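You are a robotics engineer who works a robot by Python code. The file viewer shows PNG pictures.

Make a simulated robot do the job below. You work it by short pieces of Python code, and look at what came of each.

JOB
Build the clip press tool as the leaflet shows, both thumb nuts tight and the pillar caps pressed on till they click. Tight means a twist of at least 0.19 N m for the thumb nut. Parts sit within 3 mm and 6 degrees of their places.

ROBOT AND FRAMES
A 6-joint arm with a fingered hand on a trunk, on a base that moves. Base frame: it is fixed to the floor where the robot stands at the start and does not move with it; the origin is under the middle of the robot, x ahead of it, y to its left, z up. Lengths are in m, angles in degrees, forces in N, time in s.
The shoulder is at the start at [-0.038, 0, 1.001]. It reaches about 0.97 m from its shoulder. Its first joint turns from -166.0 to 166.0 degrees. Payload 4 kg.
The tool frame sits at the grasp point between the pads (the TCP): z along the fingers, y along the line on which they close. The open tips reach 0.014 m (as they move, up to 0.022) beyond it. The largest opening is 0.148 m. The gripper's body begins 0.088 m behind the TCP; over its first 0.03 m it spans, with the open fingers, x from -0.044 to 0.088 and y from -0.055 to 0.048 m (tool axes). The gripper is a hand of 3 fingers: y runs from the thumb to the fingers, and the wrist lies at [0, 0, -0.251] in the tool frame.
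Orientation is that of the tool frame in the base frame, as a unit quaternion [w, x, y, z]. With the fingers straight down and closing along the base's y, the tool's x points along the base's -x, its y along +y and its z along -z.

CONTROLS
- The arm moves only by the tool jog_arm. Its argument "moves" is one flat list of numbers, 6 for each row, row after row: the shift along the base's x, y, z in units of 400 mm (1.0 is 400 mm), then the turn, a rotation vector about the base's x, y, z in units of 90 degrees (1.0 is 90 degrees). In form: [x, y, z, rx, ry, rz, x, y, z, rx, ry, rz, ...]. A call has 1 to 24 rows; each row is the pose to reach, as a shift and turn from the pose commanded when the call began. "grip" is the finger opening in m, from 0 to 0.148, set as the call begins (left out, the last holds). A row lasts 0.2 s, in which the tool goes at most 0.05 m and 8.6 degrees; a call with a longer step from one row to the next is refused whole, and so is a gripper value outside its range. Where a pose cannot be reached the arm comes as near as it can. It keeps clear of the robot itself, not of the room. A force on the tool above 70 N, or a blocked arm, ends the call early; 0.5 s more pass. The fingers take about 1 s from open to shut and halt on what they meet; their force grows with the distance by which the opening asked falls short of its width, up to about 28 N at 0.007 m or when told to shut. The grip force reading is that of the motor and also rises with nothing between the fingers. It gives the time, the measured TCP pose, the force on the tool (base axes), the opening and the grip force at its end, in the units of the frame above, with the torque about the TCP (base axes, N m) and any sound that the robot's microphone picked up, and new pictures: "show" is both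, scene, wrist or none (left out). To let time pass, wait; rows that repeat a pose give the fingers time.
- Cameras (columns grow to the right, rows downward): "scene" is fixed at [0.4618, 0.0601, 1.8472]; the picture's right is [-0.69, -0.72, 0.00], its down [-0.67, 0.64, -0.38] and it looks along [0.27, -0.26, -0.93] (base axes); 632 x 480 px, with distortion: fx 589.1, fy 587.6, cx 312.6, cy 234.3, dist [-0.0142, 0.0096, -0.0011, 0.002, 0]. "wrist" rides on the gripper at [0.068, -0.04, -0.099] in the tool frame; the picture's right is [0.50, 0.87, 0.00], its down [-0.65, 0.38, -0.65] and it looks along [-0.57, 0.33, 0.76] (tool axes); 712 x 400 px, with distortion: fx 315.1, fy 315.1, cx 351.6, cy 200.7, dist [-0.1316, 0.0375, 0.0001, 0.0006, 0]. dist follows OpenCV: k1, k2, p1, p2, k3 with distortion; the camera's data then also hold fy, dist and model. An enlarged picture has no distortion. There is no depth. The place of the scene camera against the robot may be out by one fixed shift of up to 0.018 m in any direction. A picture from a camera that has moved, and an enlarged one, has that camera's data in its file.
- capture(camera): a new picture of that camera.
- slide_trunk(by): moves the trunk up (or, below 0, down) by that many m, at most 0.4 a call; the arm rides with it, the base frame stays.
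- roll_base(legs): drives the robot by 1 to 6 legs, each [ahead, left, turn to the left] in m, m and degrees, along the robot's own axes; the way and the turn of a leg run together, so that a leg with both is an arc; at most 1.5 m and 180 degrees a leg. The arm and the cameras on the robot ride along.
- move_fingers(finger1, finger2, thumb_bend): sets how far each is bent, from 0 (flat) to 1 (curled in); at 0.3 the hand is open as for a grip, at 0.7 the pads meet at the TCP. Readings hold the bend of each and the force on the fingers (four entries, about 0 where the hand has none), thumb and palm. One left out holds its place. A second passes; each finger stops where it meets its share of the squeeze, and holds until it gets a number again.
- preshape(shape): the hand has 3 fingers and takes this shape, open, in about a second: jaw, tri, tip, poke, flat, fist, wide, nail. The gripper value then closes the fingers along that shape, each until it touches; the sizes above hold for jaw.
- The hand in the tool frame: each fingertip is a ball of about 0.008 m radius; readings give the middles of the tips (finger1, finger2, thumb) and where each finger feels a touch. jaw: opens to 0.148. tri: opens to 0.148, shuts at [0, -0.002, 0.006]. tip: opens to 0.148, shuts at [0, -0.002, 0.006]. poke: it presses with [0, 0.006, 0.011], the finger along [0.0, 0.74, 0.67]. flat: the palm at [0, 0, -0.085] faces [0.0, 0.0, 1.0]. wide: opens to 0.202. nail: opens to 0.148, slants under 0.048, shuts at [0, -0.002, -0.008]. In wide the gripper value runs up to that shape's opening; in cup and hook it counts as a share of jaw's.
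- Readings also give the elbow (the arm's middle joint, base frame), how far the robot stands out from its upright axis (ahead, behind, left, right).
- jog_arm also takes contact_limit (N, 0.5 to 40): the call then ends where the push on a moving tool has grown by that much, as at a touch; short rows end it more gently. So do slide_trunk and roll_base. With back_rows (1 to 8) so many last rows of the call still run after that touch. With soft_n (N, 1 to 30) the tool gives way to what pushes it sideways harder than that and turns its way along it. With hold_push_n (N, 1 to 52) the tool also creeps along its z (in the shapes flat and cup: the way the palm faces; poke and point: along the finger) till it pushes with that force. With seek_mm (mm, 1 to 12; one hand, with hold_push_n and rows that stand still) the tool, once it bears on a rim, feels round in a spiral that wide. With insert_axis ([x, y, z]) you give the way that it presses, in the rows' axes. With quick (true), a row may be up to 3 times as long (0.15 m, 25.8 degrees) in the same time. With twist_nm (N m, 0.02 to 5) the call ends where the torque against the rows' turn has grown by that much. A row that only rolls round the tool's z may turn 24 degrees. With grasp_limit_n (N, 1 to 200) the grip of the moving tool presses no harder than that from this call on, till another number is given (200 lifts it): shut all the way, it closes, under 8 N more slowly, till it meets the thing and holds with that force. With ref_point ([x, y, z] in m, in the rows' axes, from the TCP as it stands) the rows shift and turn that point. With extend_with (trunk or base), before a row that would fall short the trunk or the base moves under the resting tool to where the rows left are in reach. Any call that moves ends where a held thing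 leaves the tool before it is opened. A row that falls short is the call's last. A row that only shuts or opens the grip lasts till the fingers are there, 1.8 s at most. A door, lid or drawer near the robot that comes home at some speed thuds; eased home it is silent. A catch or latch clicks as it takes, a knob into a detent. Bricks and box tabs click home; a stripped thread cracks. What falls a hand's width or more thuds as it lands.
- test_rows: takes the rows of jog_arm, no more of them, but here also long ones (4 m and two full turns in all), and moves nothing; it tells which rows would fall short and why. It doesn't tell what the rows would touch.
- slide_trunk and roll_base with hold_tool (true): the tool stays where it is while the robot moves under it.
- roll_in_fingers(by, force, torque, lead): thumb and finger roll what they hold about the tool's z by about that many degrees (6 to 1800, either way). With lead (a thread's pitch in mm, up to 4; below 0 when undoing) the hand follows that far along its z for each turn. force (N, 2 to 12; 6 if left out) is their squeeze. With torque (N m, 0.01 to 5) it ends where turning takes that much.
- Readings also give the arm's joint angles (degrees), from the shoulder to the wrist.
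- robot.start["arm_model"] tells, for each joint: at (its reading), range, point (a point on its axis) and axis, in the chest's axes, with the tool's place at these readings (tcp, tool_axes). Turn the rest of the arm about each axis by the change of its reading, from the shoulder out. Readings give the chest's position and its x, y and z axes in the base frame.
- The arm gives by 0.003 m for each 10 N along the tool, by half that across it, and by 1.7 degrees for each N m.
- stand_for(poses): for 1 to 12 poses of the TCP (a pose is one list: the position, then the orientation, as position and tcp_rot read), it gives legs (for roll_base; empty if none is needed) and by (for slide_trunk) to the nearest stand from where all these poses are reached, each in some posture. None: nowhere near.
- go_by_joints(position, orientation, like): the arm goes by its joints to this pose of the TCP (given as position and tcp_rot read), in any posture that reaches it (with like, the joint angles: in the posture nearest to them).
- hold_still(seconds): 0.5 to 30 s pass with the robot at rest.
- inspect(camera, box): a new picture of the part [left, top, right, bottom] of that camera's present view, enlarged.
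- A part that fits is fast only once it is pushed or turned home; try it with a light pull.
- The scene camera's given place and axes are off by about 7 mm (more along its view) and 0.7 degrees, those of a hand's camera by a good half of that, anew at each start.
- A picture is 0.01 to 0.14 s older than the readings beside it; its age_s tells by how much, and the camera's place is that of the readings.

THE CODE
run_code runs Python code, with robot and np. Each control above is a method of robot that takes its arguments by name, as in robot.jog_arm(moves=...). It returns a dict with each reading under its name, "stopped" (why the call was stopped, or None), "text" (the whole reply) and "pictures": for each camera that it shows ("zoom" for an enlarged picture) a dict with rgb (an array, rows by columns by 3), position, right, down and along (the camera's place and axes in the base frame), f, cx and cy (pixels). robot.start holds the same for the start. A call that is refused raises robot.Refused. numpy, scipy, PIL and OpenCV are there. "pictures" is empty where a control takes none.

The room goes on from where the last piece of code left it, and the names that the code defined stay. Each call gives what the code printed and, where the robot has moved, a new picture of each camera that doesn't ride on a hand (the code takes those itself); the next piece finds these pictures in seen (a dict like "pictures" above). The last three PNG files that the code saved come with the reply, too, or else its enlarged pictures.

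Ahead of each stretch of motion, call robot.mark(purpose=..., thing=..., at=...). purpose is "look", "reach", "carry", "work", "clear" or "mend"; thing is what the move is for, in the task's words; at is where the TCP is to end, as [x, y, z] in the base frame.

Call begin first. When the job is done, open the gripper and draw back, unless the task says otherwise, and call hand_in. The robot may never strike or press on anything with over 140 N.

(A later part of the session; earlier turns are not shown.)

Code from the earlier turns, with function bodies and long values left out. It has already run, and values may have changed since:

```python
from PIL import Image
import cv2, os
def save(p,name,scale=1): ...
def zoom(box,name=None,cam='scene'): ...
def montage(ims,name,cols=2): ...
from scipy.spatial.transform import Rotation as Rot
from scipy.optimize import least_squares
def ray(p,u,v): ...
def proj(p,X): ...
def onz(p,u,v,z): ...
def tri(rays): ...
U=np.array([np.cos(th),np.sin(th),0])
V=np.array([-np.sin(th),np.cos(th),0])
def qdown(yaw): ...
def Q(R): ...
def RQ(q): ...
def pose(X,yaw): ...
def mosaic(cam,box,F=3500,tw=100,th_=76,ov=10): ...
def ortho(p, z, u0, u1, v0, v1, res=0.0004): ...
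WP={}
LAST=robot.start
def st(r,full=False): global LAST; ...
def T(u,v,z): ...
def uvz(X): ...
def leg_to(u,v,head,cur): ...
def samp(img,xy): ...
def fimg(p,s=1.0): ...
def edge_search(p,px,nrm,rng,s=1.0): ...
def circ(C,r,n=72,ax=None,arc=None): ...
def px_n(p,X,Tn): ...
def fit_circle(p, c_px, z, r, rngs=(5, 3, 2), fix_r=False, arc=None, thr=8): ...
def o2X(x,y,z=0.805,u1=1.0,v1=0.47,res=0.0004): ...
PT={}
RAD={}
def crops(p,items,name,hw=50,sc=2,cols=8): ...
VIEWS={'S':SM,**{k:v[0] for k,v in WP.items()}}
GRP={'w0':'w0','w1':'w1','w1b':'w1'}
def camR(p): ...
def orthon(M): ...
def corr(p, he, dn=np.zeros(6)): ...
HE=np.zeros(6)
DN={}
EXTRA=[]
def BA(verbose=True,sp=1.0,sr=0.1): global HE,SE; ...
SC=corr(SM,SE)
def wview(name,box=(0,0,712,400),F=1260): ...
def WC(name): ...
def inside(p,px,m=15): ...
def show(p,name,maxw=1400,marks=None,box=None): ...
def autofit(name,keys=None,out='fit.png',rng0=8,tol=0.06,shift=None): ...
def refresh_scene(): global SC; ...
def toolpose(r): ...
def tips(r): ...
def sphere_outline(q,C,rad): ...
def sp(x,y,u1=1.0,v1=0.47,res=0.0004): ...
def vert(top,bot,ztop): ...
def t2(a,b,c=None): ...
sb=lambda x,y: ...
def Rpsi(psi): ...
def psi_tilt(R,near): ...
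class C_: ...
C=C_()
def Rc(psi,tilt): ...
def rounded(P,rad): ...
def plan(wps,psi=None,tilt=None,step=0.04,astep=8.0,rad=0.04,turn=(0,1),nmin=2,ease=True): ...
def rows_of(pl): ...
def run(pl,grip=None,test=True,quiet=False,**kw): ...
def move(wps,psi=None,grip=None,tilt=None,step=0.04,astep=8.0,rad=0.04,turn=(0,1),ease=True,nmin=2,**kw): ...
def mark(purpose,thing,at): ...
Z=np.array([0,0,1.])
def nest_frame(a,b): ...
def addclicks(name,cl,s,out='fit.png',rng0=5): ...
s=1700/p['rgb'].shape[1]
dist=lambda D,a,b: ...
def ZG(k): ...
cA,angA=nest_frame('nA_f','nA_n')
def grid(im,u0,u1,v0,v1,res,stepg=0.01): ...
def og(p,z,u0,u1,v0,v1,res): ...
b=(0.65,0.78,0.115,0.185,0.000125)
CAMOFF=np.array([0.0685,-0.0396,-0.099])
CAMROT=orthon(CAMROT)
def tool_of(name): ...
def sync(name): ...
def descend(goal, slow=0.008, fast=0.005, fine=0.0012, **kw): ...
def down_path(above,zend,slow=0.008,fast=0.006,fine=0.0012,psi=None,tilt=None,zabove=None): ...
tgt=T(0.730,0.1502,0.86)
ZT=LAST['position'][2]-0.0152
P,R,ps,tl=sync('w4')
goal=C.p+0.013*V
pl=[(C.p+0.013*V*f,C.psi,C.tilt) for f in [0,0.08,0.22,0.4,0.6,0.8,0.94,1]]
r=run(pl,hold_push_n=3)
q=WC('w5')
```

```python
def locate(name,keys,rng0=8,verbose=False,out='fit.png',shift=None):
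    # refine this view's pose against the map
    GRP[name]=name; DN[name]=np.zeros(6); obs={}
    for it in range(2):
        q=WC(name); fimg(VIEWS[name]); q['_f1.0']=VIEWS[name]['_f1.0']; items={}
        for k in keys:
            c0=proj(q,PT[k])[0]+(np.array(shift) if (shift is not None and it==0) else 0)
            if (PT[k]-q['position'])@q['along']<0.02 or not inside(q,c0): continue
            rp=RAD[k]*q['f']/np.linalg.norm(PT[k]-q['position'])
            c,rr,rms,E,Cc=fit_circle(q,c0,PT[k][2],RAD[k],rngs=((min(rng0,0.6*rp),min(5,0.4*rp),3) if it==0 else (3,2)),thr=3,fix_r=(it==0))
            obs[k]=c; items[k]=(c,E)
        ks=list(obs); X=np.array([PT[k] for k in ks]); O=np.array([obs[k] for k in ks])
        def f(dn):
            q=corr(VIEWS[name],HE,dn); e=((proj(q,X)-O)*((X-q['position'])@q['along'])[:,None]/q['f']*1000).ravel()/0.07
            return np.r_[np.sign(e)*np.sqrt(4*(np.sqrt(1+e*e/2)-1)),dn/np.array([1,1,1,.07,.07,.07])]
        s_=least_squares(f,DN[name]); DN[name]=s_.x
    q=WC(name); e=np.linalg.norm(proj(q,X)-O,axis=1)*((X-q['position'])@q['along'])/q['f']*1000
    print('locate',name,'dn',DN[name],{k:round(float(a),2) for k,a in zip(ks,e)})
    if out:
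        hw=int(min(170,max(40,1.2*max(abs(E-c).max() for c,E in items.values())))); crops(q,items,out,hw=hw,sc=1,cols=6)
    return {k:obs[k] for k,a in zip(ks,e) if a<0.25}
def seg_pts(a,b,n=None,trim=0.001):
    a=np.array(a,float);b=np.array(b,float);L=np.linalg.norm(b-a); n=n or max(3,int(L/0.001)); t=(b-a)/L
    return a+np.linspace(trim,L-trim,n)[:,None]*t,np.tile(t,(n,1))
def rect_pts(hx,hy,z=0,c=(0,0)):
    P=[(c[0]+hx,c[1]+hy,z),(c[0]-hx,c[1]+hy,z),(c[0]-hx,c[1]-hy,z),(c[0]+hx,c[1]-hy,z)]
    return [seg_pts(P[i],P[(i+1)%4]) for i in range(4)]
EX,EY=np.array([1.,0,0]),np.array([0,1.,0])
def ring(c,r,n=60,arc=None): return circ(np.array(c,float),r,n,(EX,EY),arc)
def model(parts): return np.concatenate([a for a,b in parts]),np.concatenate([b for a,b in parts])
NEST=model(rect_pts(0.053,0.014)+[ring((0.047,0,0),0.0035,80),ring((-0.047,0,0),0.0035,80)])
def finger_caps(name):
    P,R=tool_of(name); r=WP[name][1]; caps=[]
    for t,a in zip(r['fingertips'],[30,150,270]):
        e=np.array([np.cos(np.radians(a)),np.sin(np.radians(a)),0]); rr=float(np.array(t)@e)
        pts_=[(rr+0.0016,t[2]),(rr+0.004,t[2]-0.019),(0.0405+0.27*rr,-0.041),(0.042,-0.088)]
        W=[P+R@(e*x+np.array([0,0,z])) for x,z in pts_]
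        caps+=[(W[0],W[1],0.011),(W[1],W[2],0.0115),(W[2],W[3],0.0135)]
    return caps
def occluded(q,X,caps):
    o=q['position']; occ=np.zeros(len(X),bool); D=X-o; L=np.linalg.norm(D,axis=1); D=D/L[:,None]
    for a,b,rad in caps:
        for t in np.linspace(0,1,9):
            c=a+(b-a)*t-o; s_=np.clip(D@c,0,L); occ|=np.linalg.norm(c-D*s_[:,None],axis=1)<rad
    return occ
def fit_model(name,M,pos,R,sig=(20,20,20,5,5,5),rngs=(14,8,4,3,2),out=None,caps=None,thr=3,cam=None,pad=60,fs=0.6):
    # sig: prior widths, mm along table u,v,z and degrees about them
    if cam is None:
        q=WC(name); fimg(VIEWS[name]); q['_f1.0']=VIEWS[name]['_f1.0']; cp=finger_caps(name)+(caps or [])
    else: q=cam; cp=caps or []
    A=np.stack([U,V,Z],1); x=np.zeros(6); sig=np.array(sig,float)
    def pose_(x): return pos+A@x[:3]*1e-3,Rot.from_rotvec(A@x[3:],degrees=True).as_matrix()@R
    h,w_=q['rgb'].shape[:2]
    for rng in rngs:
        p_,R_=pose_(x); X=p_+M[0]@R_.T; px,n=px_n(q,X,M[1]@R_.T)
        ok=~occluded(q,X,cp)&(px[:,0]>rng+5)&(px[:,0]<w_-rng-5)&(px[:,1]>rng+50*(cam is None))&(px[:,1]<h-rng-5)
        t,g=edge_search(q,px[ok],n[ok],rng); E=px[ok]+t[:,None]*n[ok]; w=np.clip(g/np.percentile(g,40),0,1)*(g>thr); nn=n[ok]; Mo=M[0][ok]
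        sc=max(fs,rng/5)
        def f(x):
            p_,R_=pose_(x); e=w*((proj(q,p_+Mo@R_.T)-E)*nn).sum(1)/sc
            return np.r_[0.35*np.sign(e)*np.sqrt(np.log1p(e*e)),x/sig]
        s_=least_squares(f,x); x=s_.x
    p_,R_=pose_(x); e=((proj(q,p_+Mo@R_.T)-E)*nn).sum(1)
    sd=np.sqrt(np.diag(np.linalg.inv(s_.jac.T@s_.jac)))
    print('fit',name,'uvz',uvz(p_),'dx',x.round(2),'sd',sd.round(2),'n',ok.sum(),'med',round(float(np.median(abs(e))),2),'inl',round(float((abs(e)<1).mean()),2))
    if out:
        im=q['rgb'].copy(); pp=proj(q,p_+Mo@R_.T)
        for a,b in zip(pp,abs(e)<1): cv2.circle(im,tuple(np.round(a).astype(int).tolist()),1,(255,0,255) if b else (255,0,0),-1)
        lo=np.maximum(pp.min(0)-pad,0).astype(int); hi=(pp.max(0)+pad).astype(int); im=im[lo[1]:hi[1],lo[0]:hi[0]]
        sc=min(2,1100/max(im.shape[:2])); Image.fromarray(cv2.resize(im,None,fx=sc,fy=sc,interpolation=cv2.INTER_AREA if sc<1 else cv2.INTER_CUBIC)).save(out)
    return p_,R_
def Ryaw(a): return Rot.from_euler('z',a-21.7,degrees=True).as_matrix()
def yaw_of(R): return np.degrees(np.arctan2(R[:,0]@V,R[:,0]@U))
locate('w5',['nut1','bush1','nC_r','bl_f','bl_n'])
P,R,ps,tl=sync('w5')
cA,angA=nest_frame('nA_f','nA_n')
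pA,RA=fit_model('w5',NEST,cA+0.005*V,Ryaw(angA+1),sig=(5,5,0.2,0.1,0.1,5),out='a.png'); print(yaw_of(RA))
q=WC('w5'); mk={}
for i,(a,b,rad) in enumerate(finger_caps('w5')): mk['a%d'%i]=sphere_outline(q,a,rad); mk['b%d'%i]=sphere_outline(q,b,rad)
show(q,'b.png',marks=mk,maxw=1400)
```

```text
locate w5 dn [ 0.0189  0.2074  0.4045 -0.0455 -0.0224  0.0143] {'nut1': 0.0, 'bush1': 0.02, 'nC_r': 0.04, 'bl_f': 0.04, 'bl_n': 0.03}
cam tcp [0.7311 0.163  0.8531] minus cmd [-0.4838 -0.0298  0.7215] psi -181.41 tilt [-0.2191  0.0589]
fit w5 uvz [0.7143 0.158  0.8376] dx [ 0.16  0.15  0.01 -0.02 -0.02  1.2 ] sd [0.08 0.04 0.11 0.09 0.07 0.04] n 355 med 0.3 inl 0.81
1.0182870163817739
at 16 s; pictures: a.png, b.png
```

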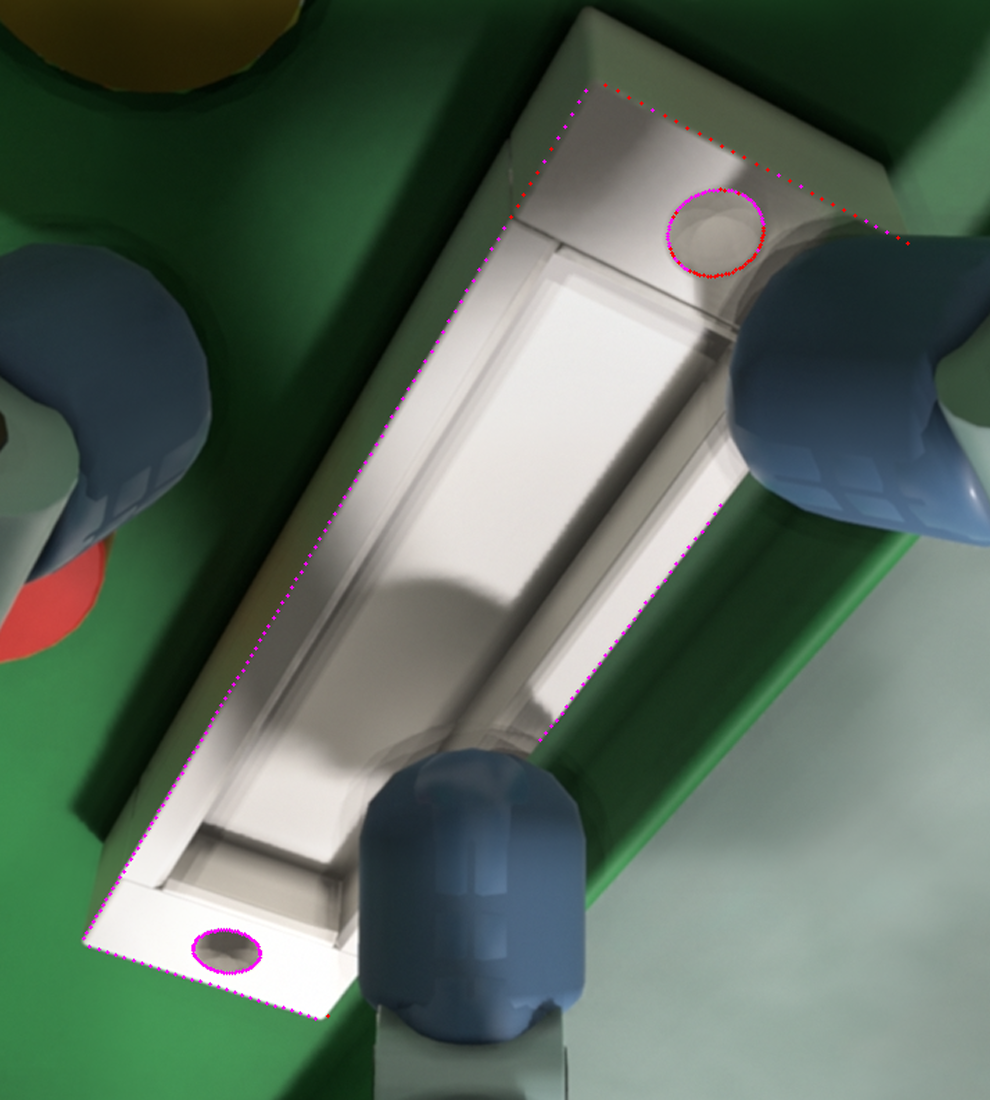

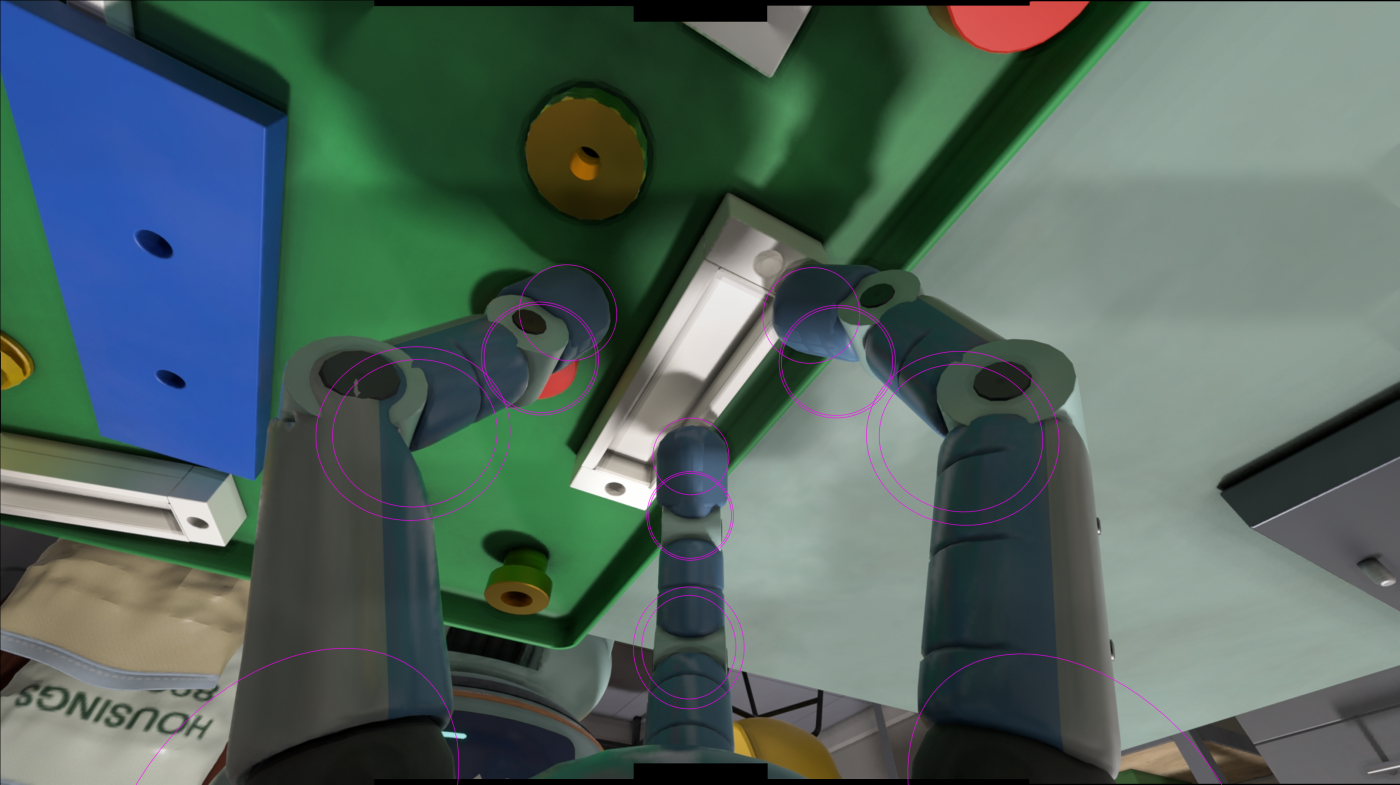

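```python
def hinge(name,px,ang,off):
    q=WC(name); P,R=tool_of(name); o,d=ray(q,*px); o=R.T@(o-P); d=R.T@d
    e=np.array([np.cos(np.radians(ang)),np.sin(np.radians(ang)),0]); n=np.array([-e[1],e[0],0]); n=n*np.sign(o@n)
    t=(off-o@n)/(d@n); X=o+t*d; return round(X@e*1000,1),round(X[2]*1000,1)
s5=1400/VIEWS['w5']['rgb'].shape[1]
for nm,ss,L in [('w5',s5,[((877,296),30),((1002,380),30),((528,321),270),((358,374),270)]),('w2',s,[((1300,283),30),((1336,459),30),((371,278),270),((338,452),270)])]:
    print(nm,[hinge(nm,np.array(px)/ss,a,0.0095) for px,a in L])
# side view of finger1 and thumb, rectified on their middle planes
def sideview(name,ang,res=0.0001,off=0.0):
    q=WC(name); P,R=tool_of(name); e=np.array([np.cos(np.radians(ang)),np.sin(np.radians(ang)),0]); n=np.array([-e[1],e[0],0]); n*=np.sign(CAMOFF@n)
    rs=np.arange(0.0,0.08,res); zs=np.arange(-0.06,0.025,res)
    G=rs[None,:,None]*e+zs[:,None,None]*Z+off*n
    px=proj(q,P+G.reshape(-1,3)@R.T).reshape(len(zs),len(rs),2).astype(np.float32)
    im=cv2.remap(q['rgb'],px[...,0],px[...,1],cv2.INTER_CUBIC)
    for x in range(0,800,100): cv2.line(im,(x,0),(x,850),(255,0,255),1)
    for y in range(0,850,100): cv2.line(im,(0,y),(800,y),(255,0,255),1); cv2.putText(im,str(y//10-60),(2,y+12),0,0.45,(255,255,0),1)
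    return im
montage([sideview('w3',30),sideview('w3',270)],'a.png')
```

```text
w5 [(np.float64(46.7), np.float64(-10.5)), (np.float64(56.9), np.float64(-41.8)), (np.float64(40.7), np.float64(-15.4)), (np.float64(58.7), np.float64(-42.7))]
w2 [(np.float64(77.7), np.float64(-16.2)), (np.float64(66.7), np.float64(-47.2)), (np.float64(78.0), np.float64(-17.1)), (np.float64(66.4), np.float64(-47.1))]
at 16 s; pictures: a.png
```

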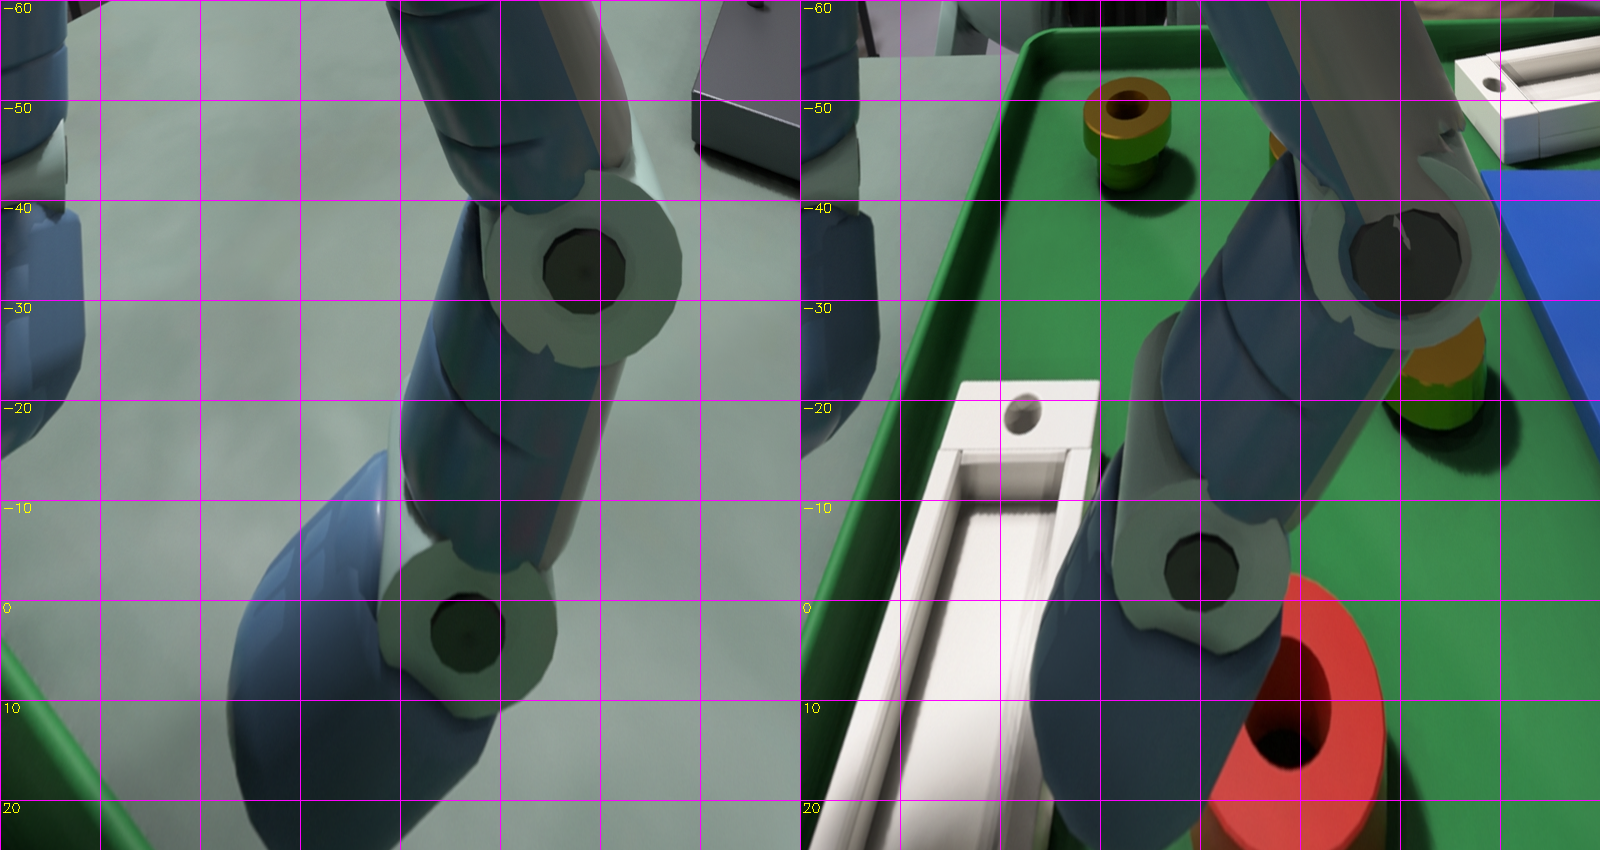

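```python
ZT=0.8386; BA(False); refresh_scene()
locate('w5',['nut1','bush1','nC_r','bl_f','bl_n'],out=None)
P,R,ps,tl=sync('w5'); C.p=P-0.0007*Z
def finger_caps(name):
    P,R=tool_of(name); r=WP[name][1]; caps=[]
    for i,(t,a) in enumerate(zip(r['fingertips'],[30,150,270])):
        e=np.array([np.cos(np.radians(a)),np.sin(np.radians(a)),0]); rr=float(np.array(t)@e); f=(0.082-rr)/0.051
        dip=(0.078-f*(0.0313 if i<2 else 0.0373),-0.0165+min(f,1.3)*(0.006 if i<2 else 0.001)); pip=(0.0665-f*0.009,-0.047+f*0.005)
        W=[P+R@(e*x+np.array([0,0,z])) for x,z in [(rr+0.0005,t[2]),dip,pip,(0.036,-0.088)]]
        caps+=[(W[0],W[1],0.0115),(W[1],W[2],0.012),(W[2],W[3],0.0125)]
    return caps
def poly(pts_,steps,psi=None,tilt=None):
    pl=[]; a=C.p; psi=C.psi if psi is None else psi; tilt=C.tilt if tilt is None else np.array(tilt,float)
    for j,(b,stp) in enumerate(zip(pts_,steps)):
        n=max(1,int(np.ceil(np.linalg.norm(b-a)/stp-1e-6)))
        for i in range(1,n+1):
            f=i/n if j==0 else 1
            pl.append((a+(b-a)*i/n,C.psi+(psi-C.psi)*f,C.tilt+(tilt-C.tilt)*f))
        a=b
    return pl
zt=PT['nA_f'][2]; print(zt)
g=T(0.731,0.158,zt+0.0028)
mark('reach','nest by the right rim',g)
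pl=poly([T(0.731,0.161,zt+0.0175),T(0.731,0.1535,zt+0.0172),T(0.731,0.153,zt+0.0114),T(0.731,0.1615,zt+0.0114),T(0.731,0.1582,zt+0.0112),g],[0.004,0.004,0.003,0.003,0.0034,0.002],psi=-179.7)
print(len(pl))
r=run(pl,grip=0.0492,contact_limit=4); print(r['fingertips'],r['finger forces'])
p=wview('w6'); locate('w6',['nut1','bush1','nC_r','bl_f','bl_n'],out=None); sync('w6')
pA,RA=fit_model('w6',NEST,pA+0.007*V+0.001*Z,Ryaw(0.4),sig=(5,5,0.2,0.1,0.1,5),out='a.png'); print(yaw_of(RA))
```

```text
locate w5 dn [ 0.0269  0.2065  0.3996 -0.0426 -0.0172  0.0163] {'nut1': 0.01, 'bush1': 0.02, 'nC_r': 0.03, 'bl_f': 0.04, 'bl_n': 0.04}
cam tcp [0.7311 0.163  0.8531] minus cmd [-0.4849 -0.0287  0.7233] psi -181.4 tilt [-0.2183  0.0648]
0.8385320380097584
15
t 19.7 stop None | uvz [0.7317 0.1592 0.8401] F [-0.2, 0.1, 0.8] T [0.02, -0.03, 0.0] w 0.0495 gf 0.1 
    read-cmd mm [ 0.6812  1.2203 -1.232 ] psi -179.5 -179.7 tilt [-0.2469  0.0683] j [-4.3, 40.9, 0.0, 106.5, -1.5, 27.0, 95.3] chest z 1.1541
[[0.0279, 0.0153, 0.0057], [-0.0279, 0.0172, 0.0056], [0.0, -0.033, 0.006]] [0.0, 0.1, 0.1, 0.1, 0.0, 0.0]
locate w6 dn [-0.3557  0.4718  0.9018 -0.0517  0.0136  0.051 ] {'nut1': 0.02, 'bush1': 0.04, 'nC_r': 0.04, 'bl_f': 0.01, 'bl_n': 0.02}
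cam tcp [0.7309 0.1587 0.8409] minus cmd [-0.0502  0.6928 -0.4686] psi -179.5 tilt [-0.2658 -0.0218]
fit w6 uvz [0.7142 0.1644 0.8387] dx [-0.1  -0.62  0.03 -0.04 -0.04  1.76] sd [0.08 0.04 0.1  0.09 0.07 0.04] n 399 med 0.28 inl 0.85
2.1621141204931895
at 20 s; pictures: scene, a.png
```

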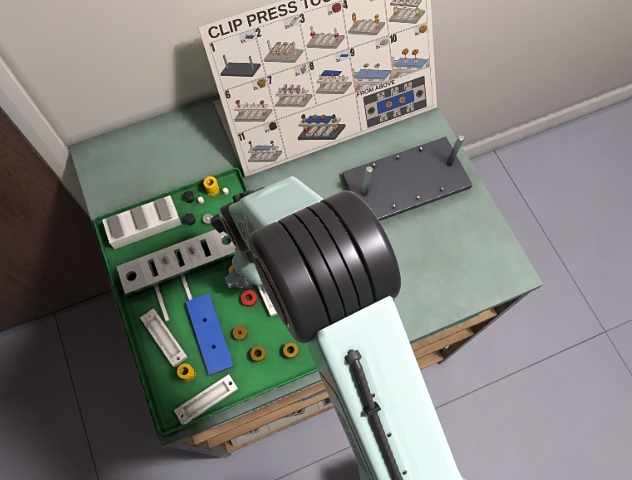

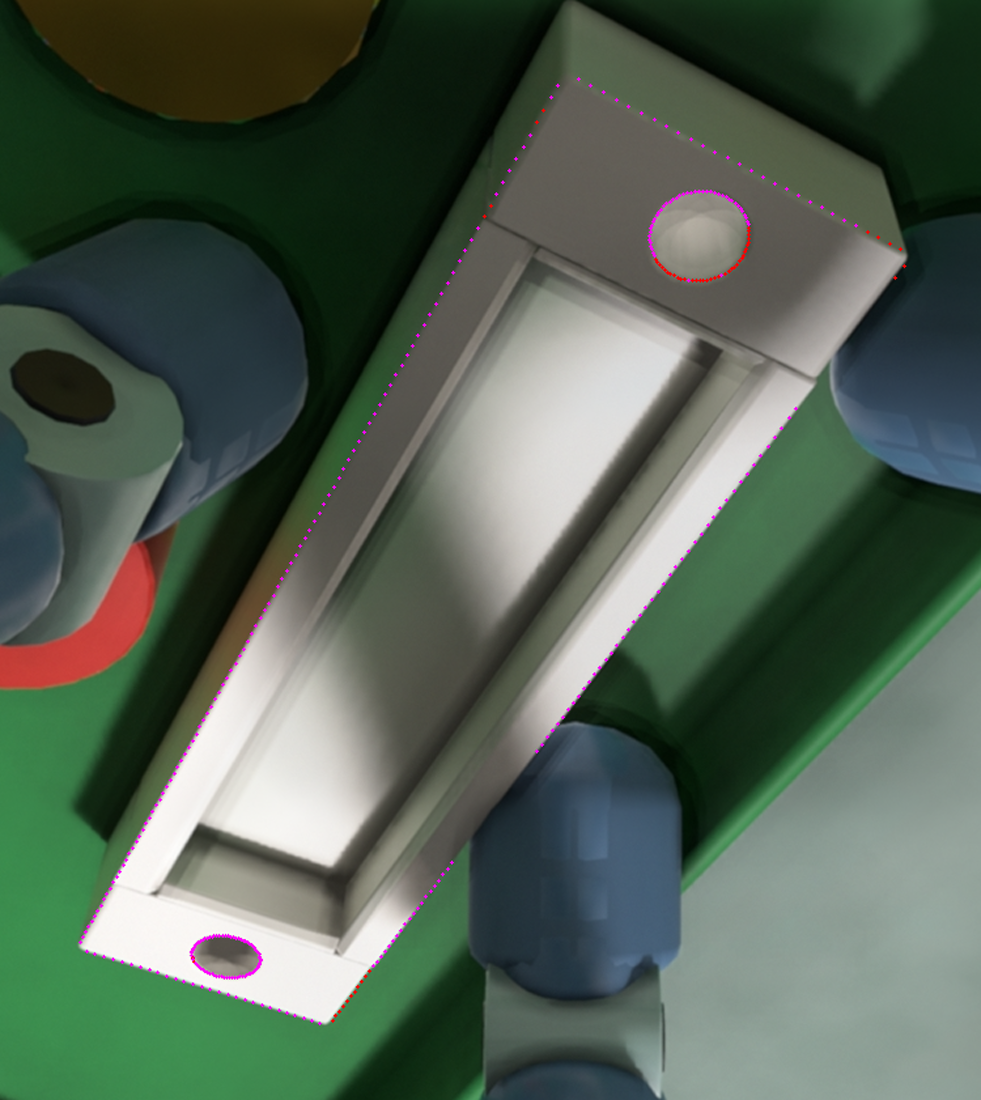

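```python
def hold_rows(n=1): return [(C.p.copy(),C.psi,C.tilt.copy())]*n
def grip(g,n=1,**kw):
    r=run(hold_rows(n),grip=g,test=False,quiet=True,**kw); print('    tips',r['fingertips'],'ff',r['finger forces'][:5],'touch',r.get('touch')); return r
C.p=tool_of('w6')[0]
r=grip(0.025,grasp_limit_n=14)
p=wview('w7'); locate('w7',['nut1','bush1','nC_r','bl_f','bl_n'],out=None); P,R,ps,tl=sync('w7')
pA,RA=fit_model('w7',NEST,pA,RA,sig=(5,5,2,3,3,5),out='a.png'); print(yaw_of(RA))
def inhand(name,p_,R_):
    P,R=tool_of(name); t=R.T@(p_-P); Rr=R.T@R_
    print('in hand mm',t*1000,'axis z in tool',np.degrees(Rr[:,2][:2]),'yaw',round(np.degrees(np.arctan2(Rr[1,0],Rr[0,0])),2)); return t,Rr
H=inhand('w7',pA,RA)
```

```text
t 20.8 stop None | uvz [0.7316 0.1593 0.8402] F [0.1, -1.2, -0.5] T [0.0, -0.03, 0.0] w 0.0344 gf 13.3 
    tips [[0.0117, 0.0118, 0.0018], [-0.0128, 0.0127, 0.0038], [-0.0002, -0.0271, 0.0061]] ff [7.6, 7.7, 0.0, 0.0, 15.1] touch [[0.0121, 0.0065, 0.006], [-0.0133, 0.0058, 0.0048], [0.0, -0.022, 0.0062]]
locate w7 dn [-0.3636  0.5005  0.8347 -0.0527  0.0198  0.0474] {'nut1': 0.02, 'bush1': 0.04, 'nC_r': 0.03, 'bl_f': 0.01, 'bl_n': 0.02}
cam tcp [0.7308 0.1587 0.8409] minus cmd [-0.1011 -0.0102  0.0251] psi -179.5 tilt [-0.2678 -0.0296]
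fit w7 uvz [0.7143 0.1661 0.8393] dx [ 0.08  1.67  0.59 -2.46 -0.25 -0.87] sd [0.15 0.08 0.24 0.35 0.15 0.06] n 341 med 0.34 inl 0.8
1.2950628581053776
in hand mm [-16.485   -7.5289   1.5899] axis z in tool [-0.2172 -2.2304] yaw -0.8
at 21 s; pictures: scene, a.png
```

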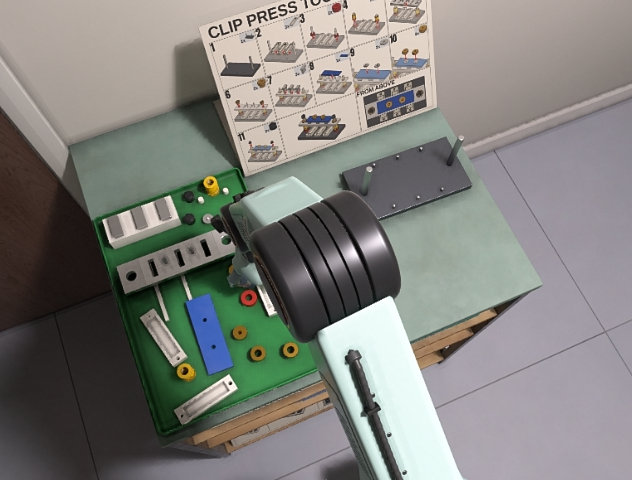

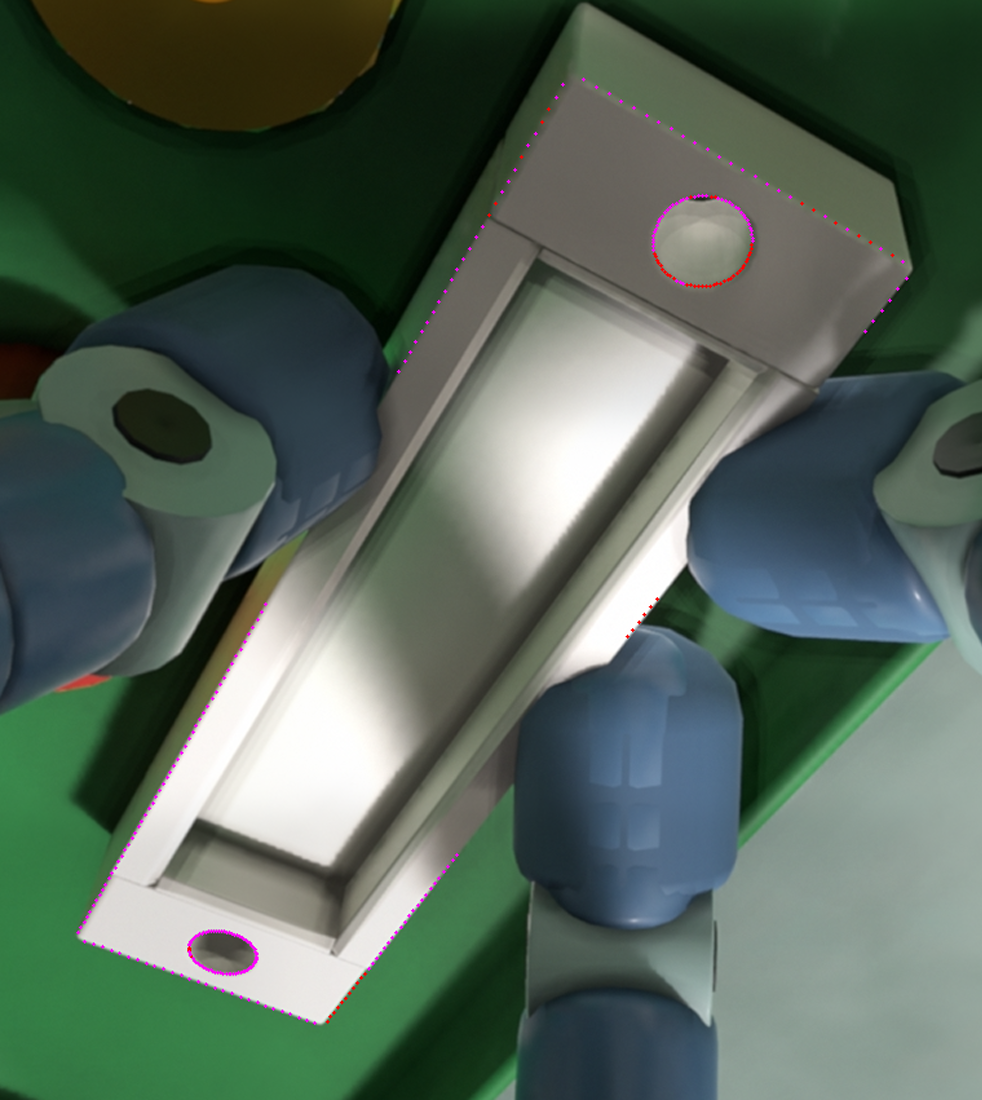

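```python
print({k:uvz(PT[k]) for k in PT if k[:2]=='pi'})
def slot(i): 
    c,a=nest_frame('pin%df'%i,'pin%dn'%i); return c,a
c2,a2=slot(2); print(uvz(c2),a2)
def tcp_for(H,pos,yaw,near):
    # tool pose that puts the held thing (H) level at pos with that yaw
    t,Rr=H; Rt=Ryaw(yaw)@Rr.T; ps,tl=psi_tilt(Rot.from_matrix(Rt),near)
    return pos-Rt@t,ps,tl
zb=c2[2]-0.010
g,ps,tl=tcp_for(H,np.array([c2[0],c2[1],c2[2]+0.012+0.013]),a2,-180); print(uvz(g),ps,uvz(tl))
mark('carry','nest to the middle pins',g)
u_,v_,z_=uvz(g); p0_=uvz(C.p)
pl=plan([T(p0_[0],p0_[1],z_+0.006),T(0.725,v_+0.005,z_+0.006),g],ps,tilt=tl,rad=[0.02,0.06],step=0.035,turn=(0.1,0.9)); print(len(pl))
r=run(pl); print(r['fingertips'],r['finger forces'])
p=wview('w8'); q=WC('w8'); P,R=tool_of('w8')
show(q,'a.png',marks={**{k:PT[k] for k in PT if k[:2]=='pi'}},maxw=1700)
pn,Rn=fit_model('w8',NEST,P+R@H[0],R@H[1],sig=(5,5,3,5,5,5),out='b.png'); H=inhand('w8',pn,Rn)
```

```text
{'pilL': array([ 0.8157, -0.074 ,  0.9344]), 'pilR': array([ 0.8121, -0.2542,  0.9344]), 'pin1f': array([ 0.8617, -0.1149,  0.8475]), 'pin2f': array([ 0.8607, -0.1649,  0.8475]), 'pin3f': array([ 0.8598, -0.215 ,  0.8475]), 'pin1n': array([ 0.7678, -0.1131,  0.8475]), 'pin2n': array([ 0.7668, -0.163 ,  0.8476]), 'pin3n': array([ 0.7657, -0.2131,  0.8472])}
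[ 0.8138 -0.164   0.8476] -1.174382643532146
[ 0.83   -0.1721  0.8738] -181.97273627466154 [2.2371 0.1404 0.0042]
14
t 24.1 stop None | uvz [ 0.83   -0.1737  0.8724] F [-0.2, -0.3, -0.2] T [0.0, -0.02, 0.02] w 0.0332 gf 14.7 
    read-cmd mm [ 0.0748 -1.571  -1.4218] psi -181.96 -181.97 tilt [2.2571 0.3927] j [27.5, 58.8, 0.0, 59.9, 5.3, 57.7, 61.7] chest z 1.1541
[[0.0128, 0.0097, 0.0046], [-0.0145, 0.0099, 0.003], [0.0002, -0.0283, 0.0068]] [9.0, 9.4, 0.1, 0.1, 18.6, 0.0]
fit w8 uvz [ 0.8136 -0.1633  0.8706] dx [ 0.41  1.73 -0.42  1.14  0.36 -0.15] sd [0.2  0.07 0.32 0.34 0.21 0.07] n 346 med 0.33 inl 0.72
in hand mm [-16.1329  -9.2528   2.0733] axis z in tool [ 0.1763 -1.107 ] yaw -0.64
at 24 s; pictures: scene, a.png, b.png
```

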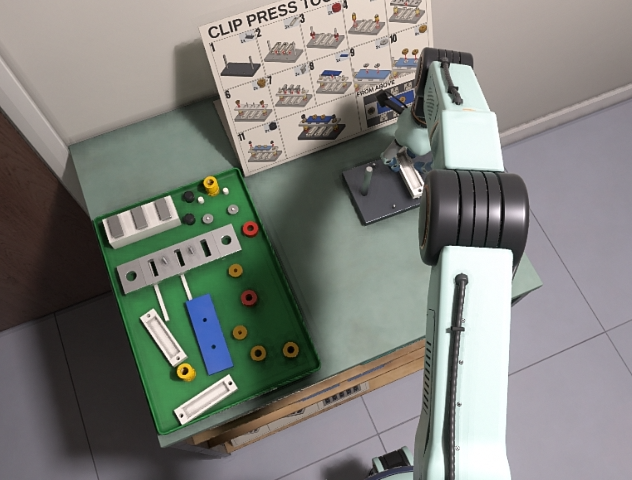

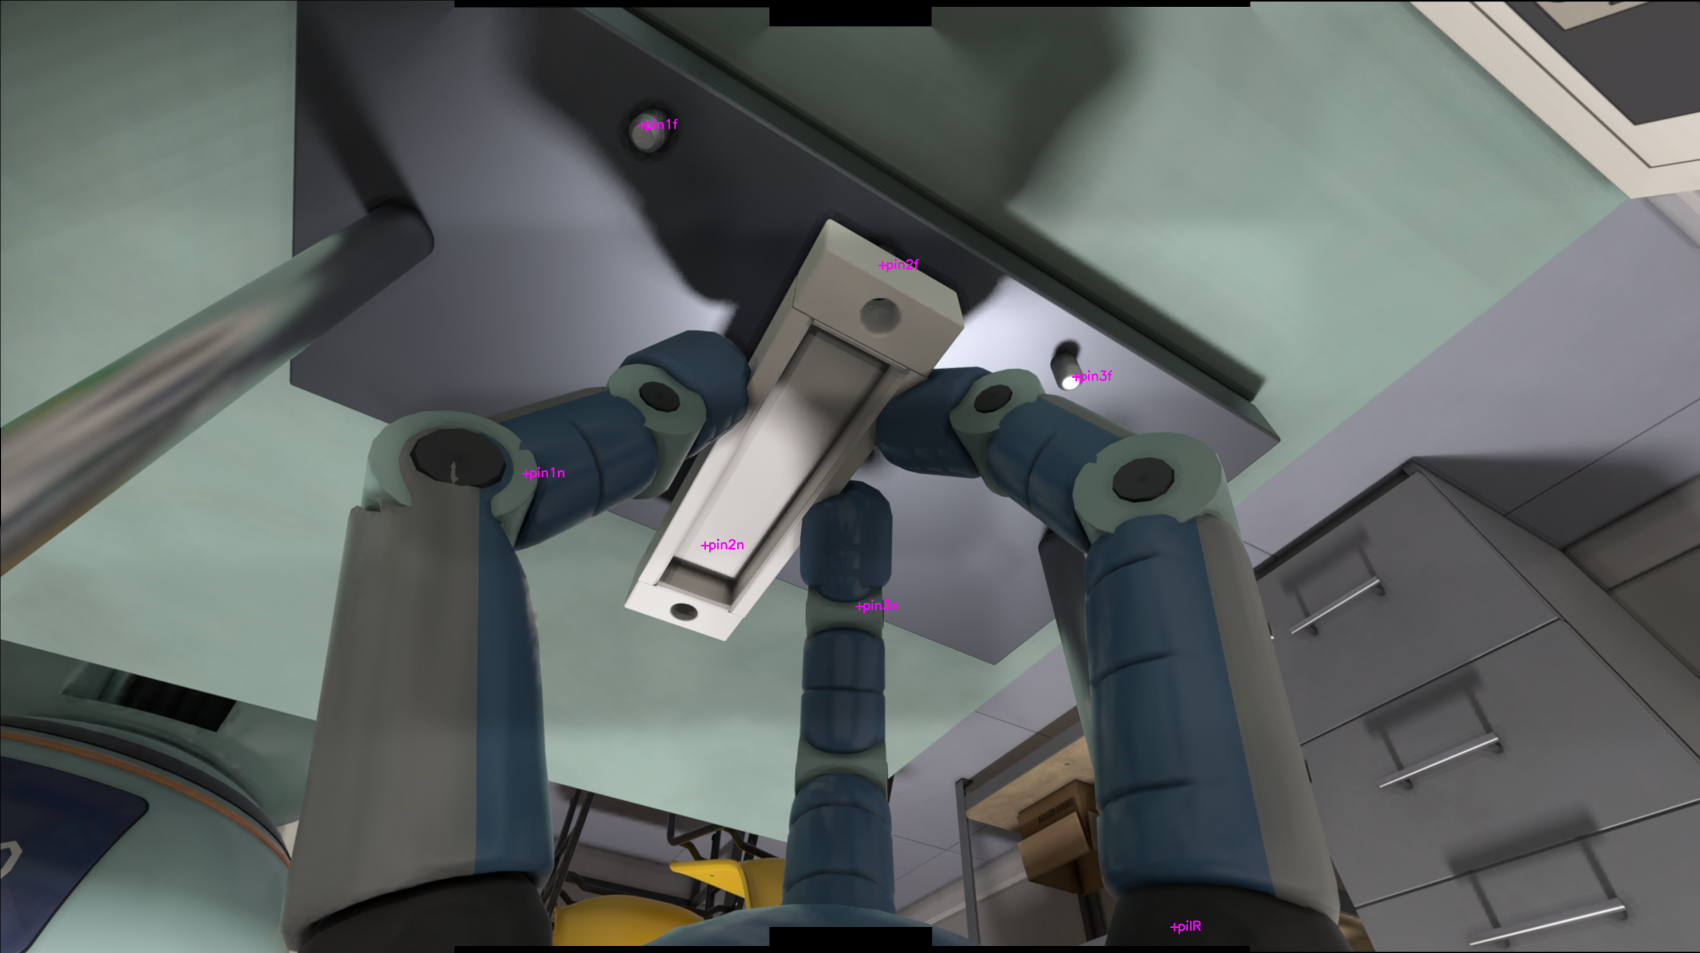

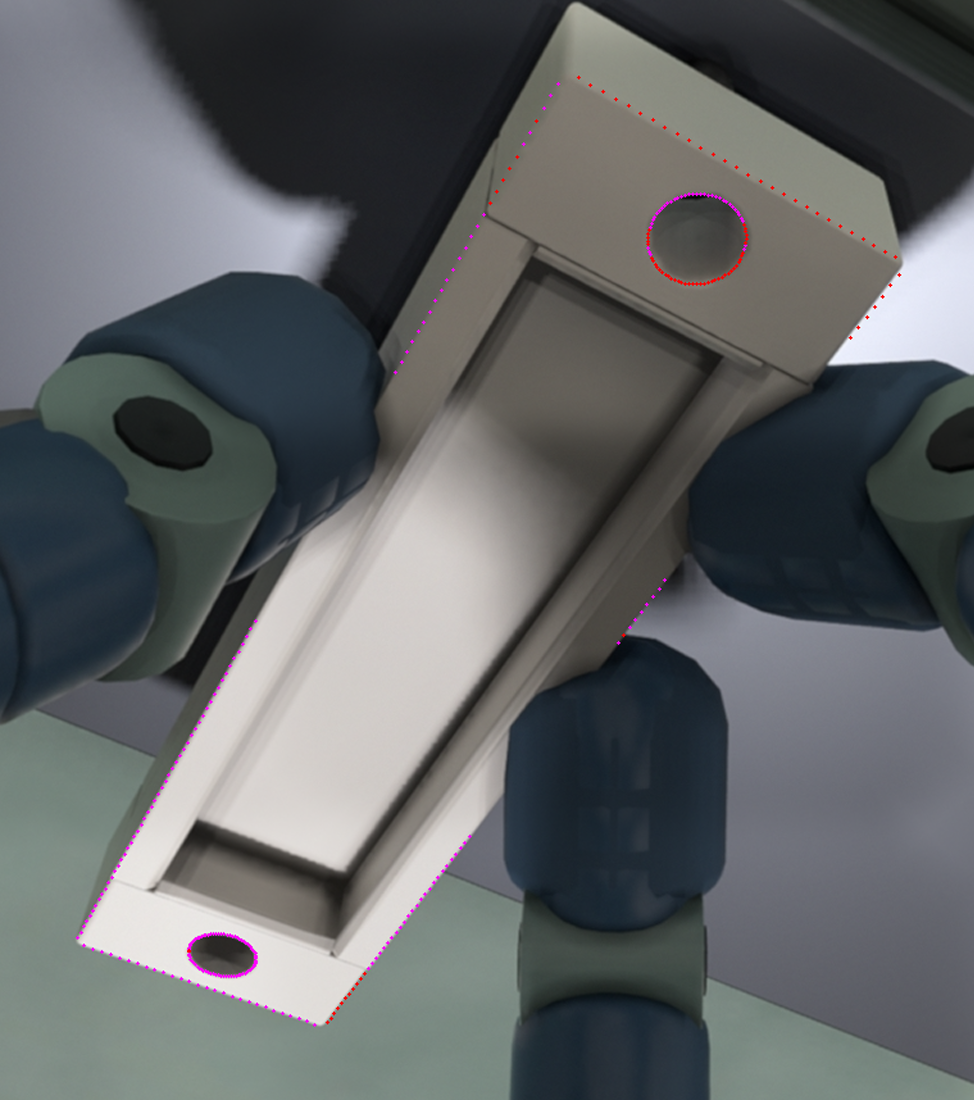

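```python
def box_edges(hx,hy,z0,z1,cam_local,c=(0,0),top=True,bottom=True):
    parts=rect_pts(hx,hy,z1,c) if top else []
    cs=[(hx,hy),(-hx,hy),(-hx,-hy),(hx,-hy)]; vis=[cam_local[1]>c[1]+hy+0.004,cam_local[0]<c[0]-hx-0.004,cam_local[1]<c[1]-hy-0.004,cam_local[0]>c[0]+hx+0.004]
    bot=rect_pts(hx,hy,z0,c)
    for i in range(4):
        if vis[i] and bottom: parts.append(bot[i])
        if vis[i] or vis[i-1]: parts.append(seg_pts((c[0]+cs[i][0],c[1]+cs[i][1],z0),(c[0]+cs[i][0],c[1]+cs[i][1],z1)))
    return parts
def cyl_sil(c,r,z0,z1,cam_local,n=None):
    d=np.array([cam_local[0]-c[0],cam_local[1]-c[1]]); D=np.linalg.norm(d); a0=np.arctan2(d[1],d[0]); da=np.arccos(min(r/D,1))
    return [seg_pts((c[0]+r*np.cos(a),c[1]+r*np.sin(a),z0),(c[0]+r*np.cos(a),c[1]+r*np.sin(a),z1),n,trim=0.0002) for a in (a0+da,a0-da)]
def fit_param(q,mk,x0,sig,rngs=(8,4,3,2),caps=[],thr=3,out=None):
    # mk(x)-> world points, tangents
    x=np.array(x0,float); x0=x.copy(); sig=np.array(sig,float); h,w_=q['rgb'].shape[:2]
    for rng in rngs:
        X,Tn=mk(x); px,n=px_n(q,X,Tn)
        ok=~occluded(q,X,caps)&(px[:,0]>15)&(px[:,0]<w_-15)&(px[:,1]>15)&(px[:,1]<h-15)
        t,g=edge_search(q,px[ok],n[ok],rng); E=px[ok]+t[:,None]*n[ok]; w=np.clip(g/np.percentile(g,40),0,1)*(g>thr); nn=n[ok]; sc=max(0.5,rng/5)
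        def f(x):
            e=w*((proj(q,mk(x)[0][ok])-E)*nn).sum(1)/sc
            return np.r_[0.35*np.sign(e)*np.sqrt(np.log1p(e*e)),(x-x0)/sig]
        s_=least_squares(f,x,diff_step=None,x_scale=sig); x=s_.x
    pp=proj(q,mk(x)[0][ok]); e=((pp-E)*nn).sum(1); sd=np.sqrt(np.diag(np.linalg.inv(s_.jac.T@s_.jac)))
    print('param',x.round(2),'sd',sd.round(2),'med',round(float(np.median(abs(e))),2),'inl',round(float((abs(e)<1).mean()),2))
    if out:
        im=q['rgb'].copy()
        for a,b in zip(pp,abs(e)<1): cv2.circle(im,tuple(np.round(a).astype(int).tolist()),1 if q['f']<2000 else 0,(255,0,255) if b else (255,0,0),-1)
        lo=np.maximum(pp.min(0)-40,0).astype(int); hi=(pp.max(0)+40).astype(int); im=im[lo[1]:hi[1],lo[0]:hi[0]]
        sc=min(2,1300/max(im.shape[:2])); Image.fromarray(cv2.resize(im,None,fx=sc,fy=sc,interpolation=cv2.INTER_AREA if sc<1 else cv2.INTER_CUBIC)).save(out)
    return x
def base_parts(cl,hx=.057,hy=.111,hp=.009,rp=.0029,HP=.096,RP=.0058,rtop=.002,Rtop=.0049,pins=None,pil=(1,-1),pz0=0.002,rect=True):
    parts=[seg_pts(a,b,n) for a,b,n in [((hx,hy,0),(-hx,hy,0),50),((-hx,hy,0),(-hx,-hy,0),90),((-hx,-hy,0),(hx,-hy,0),50),((hx,-hy,0),(hx,hy,0),90)]] if rect else []
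    for sx in (1,-1):
        for j,y in enumerate((.05,0,-.05)):
            if pins is not None and (sx,j+1) not in pins: continue
            parts.append(ring((sx*.047,y,hp),rtop,40)); parts+=cyl_sil((sx*.047,y),rp,0.001,hp-0.003,cl,8)
    for sy in pil:
        parts.append(ring((0,sy*.09,HP),Rtop,60)); parts+=cyl_sil((0,sy*.09),RP,pz0,HP-0.005,cl,40)
    return parts
cb=np.array([c2[0],c2[1],c2[2]-0.009]); 
def mkb(x,q=SC):
    p_=cb+T(*x[:3])*1e-3; R_=Ryaw(a2+x[3]); cl=R_.T@(q['position']-p_)
    M=model(base_parts(cl,*(x[4:]*1e-3))); return p_+M[0]@R_.T,M[1]@R_.T
xb=fit_param(SC,mkb,[0,0,0,0,57,111,9,2.9,96,5.8,2,4.9],[1,1,1,.5,1,1,1,.3,2,.3,.3,.3],out='a.png')
zoom([300,420,460,480],'c.png')
```

```text
param [ -0.17   0.13   0.66   0.07  57.69 111.53   8.68   2.77  95.79   5.92   1.99   4.91] sd [0.18 0.17 0.44 0.02 0.05 0.09 0.13 0.16 0.16 0.06 0.04 0.05] med 0.24 inl 0.92
at 24 s; pictures: a.png, c.png
```

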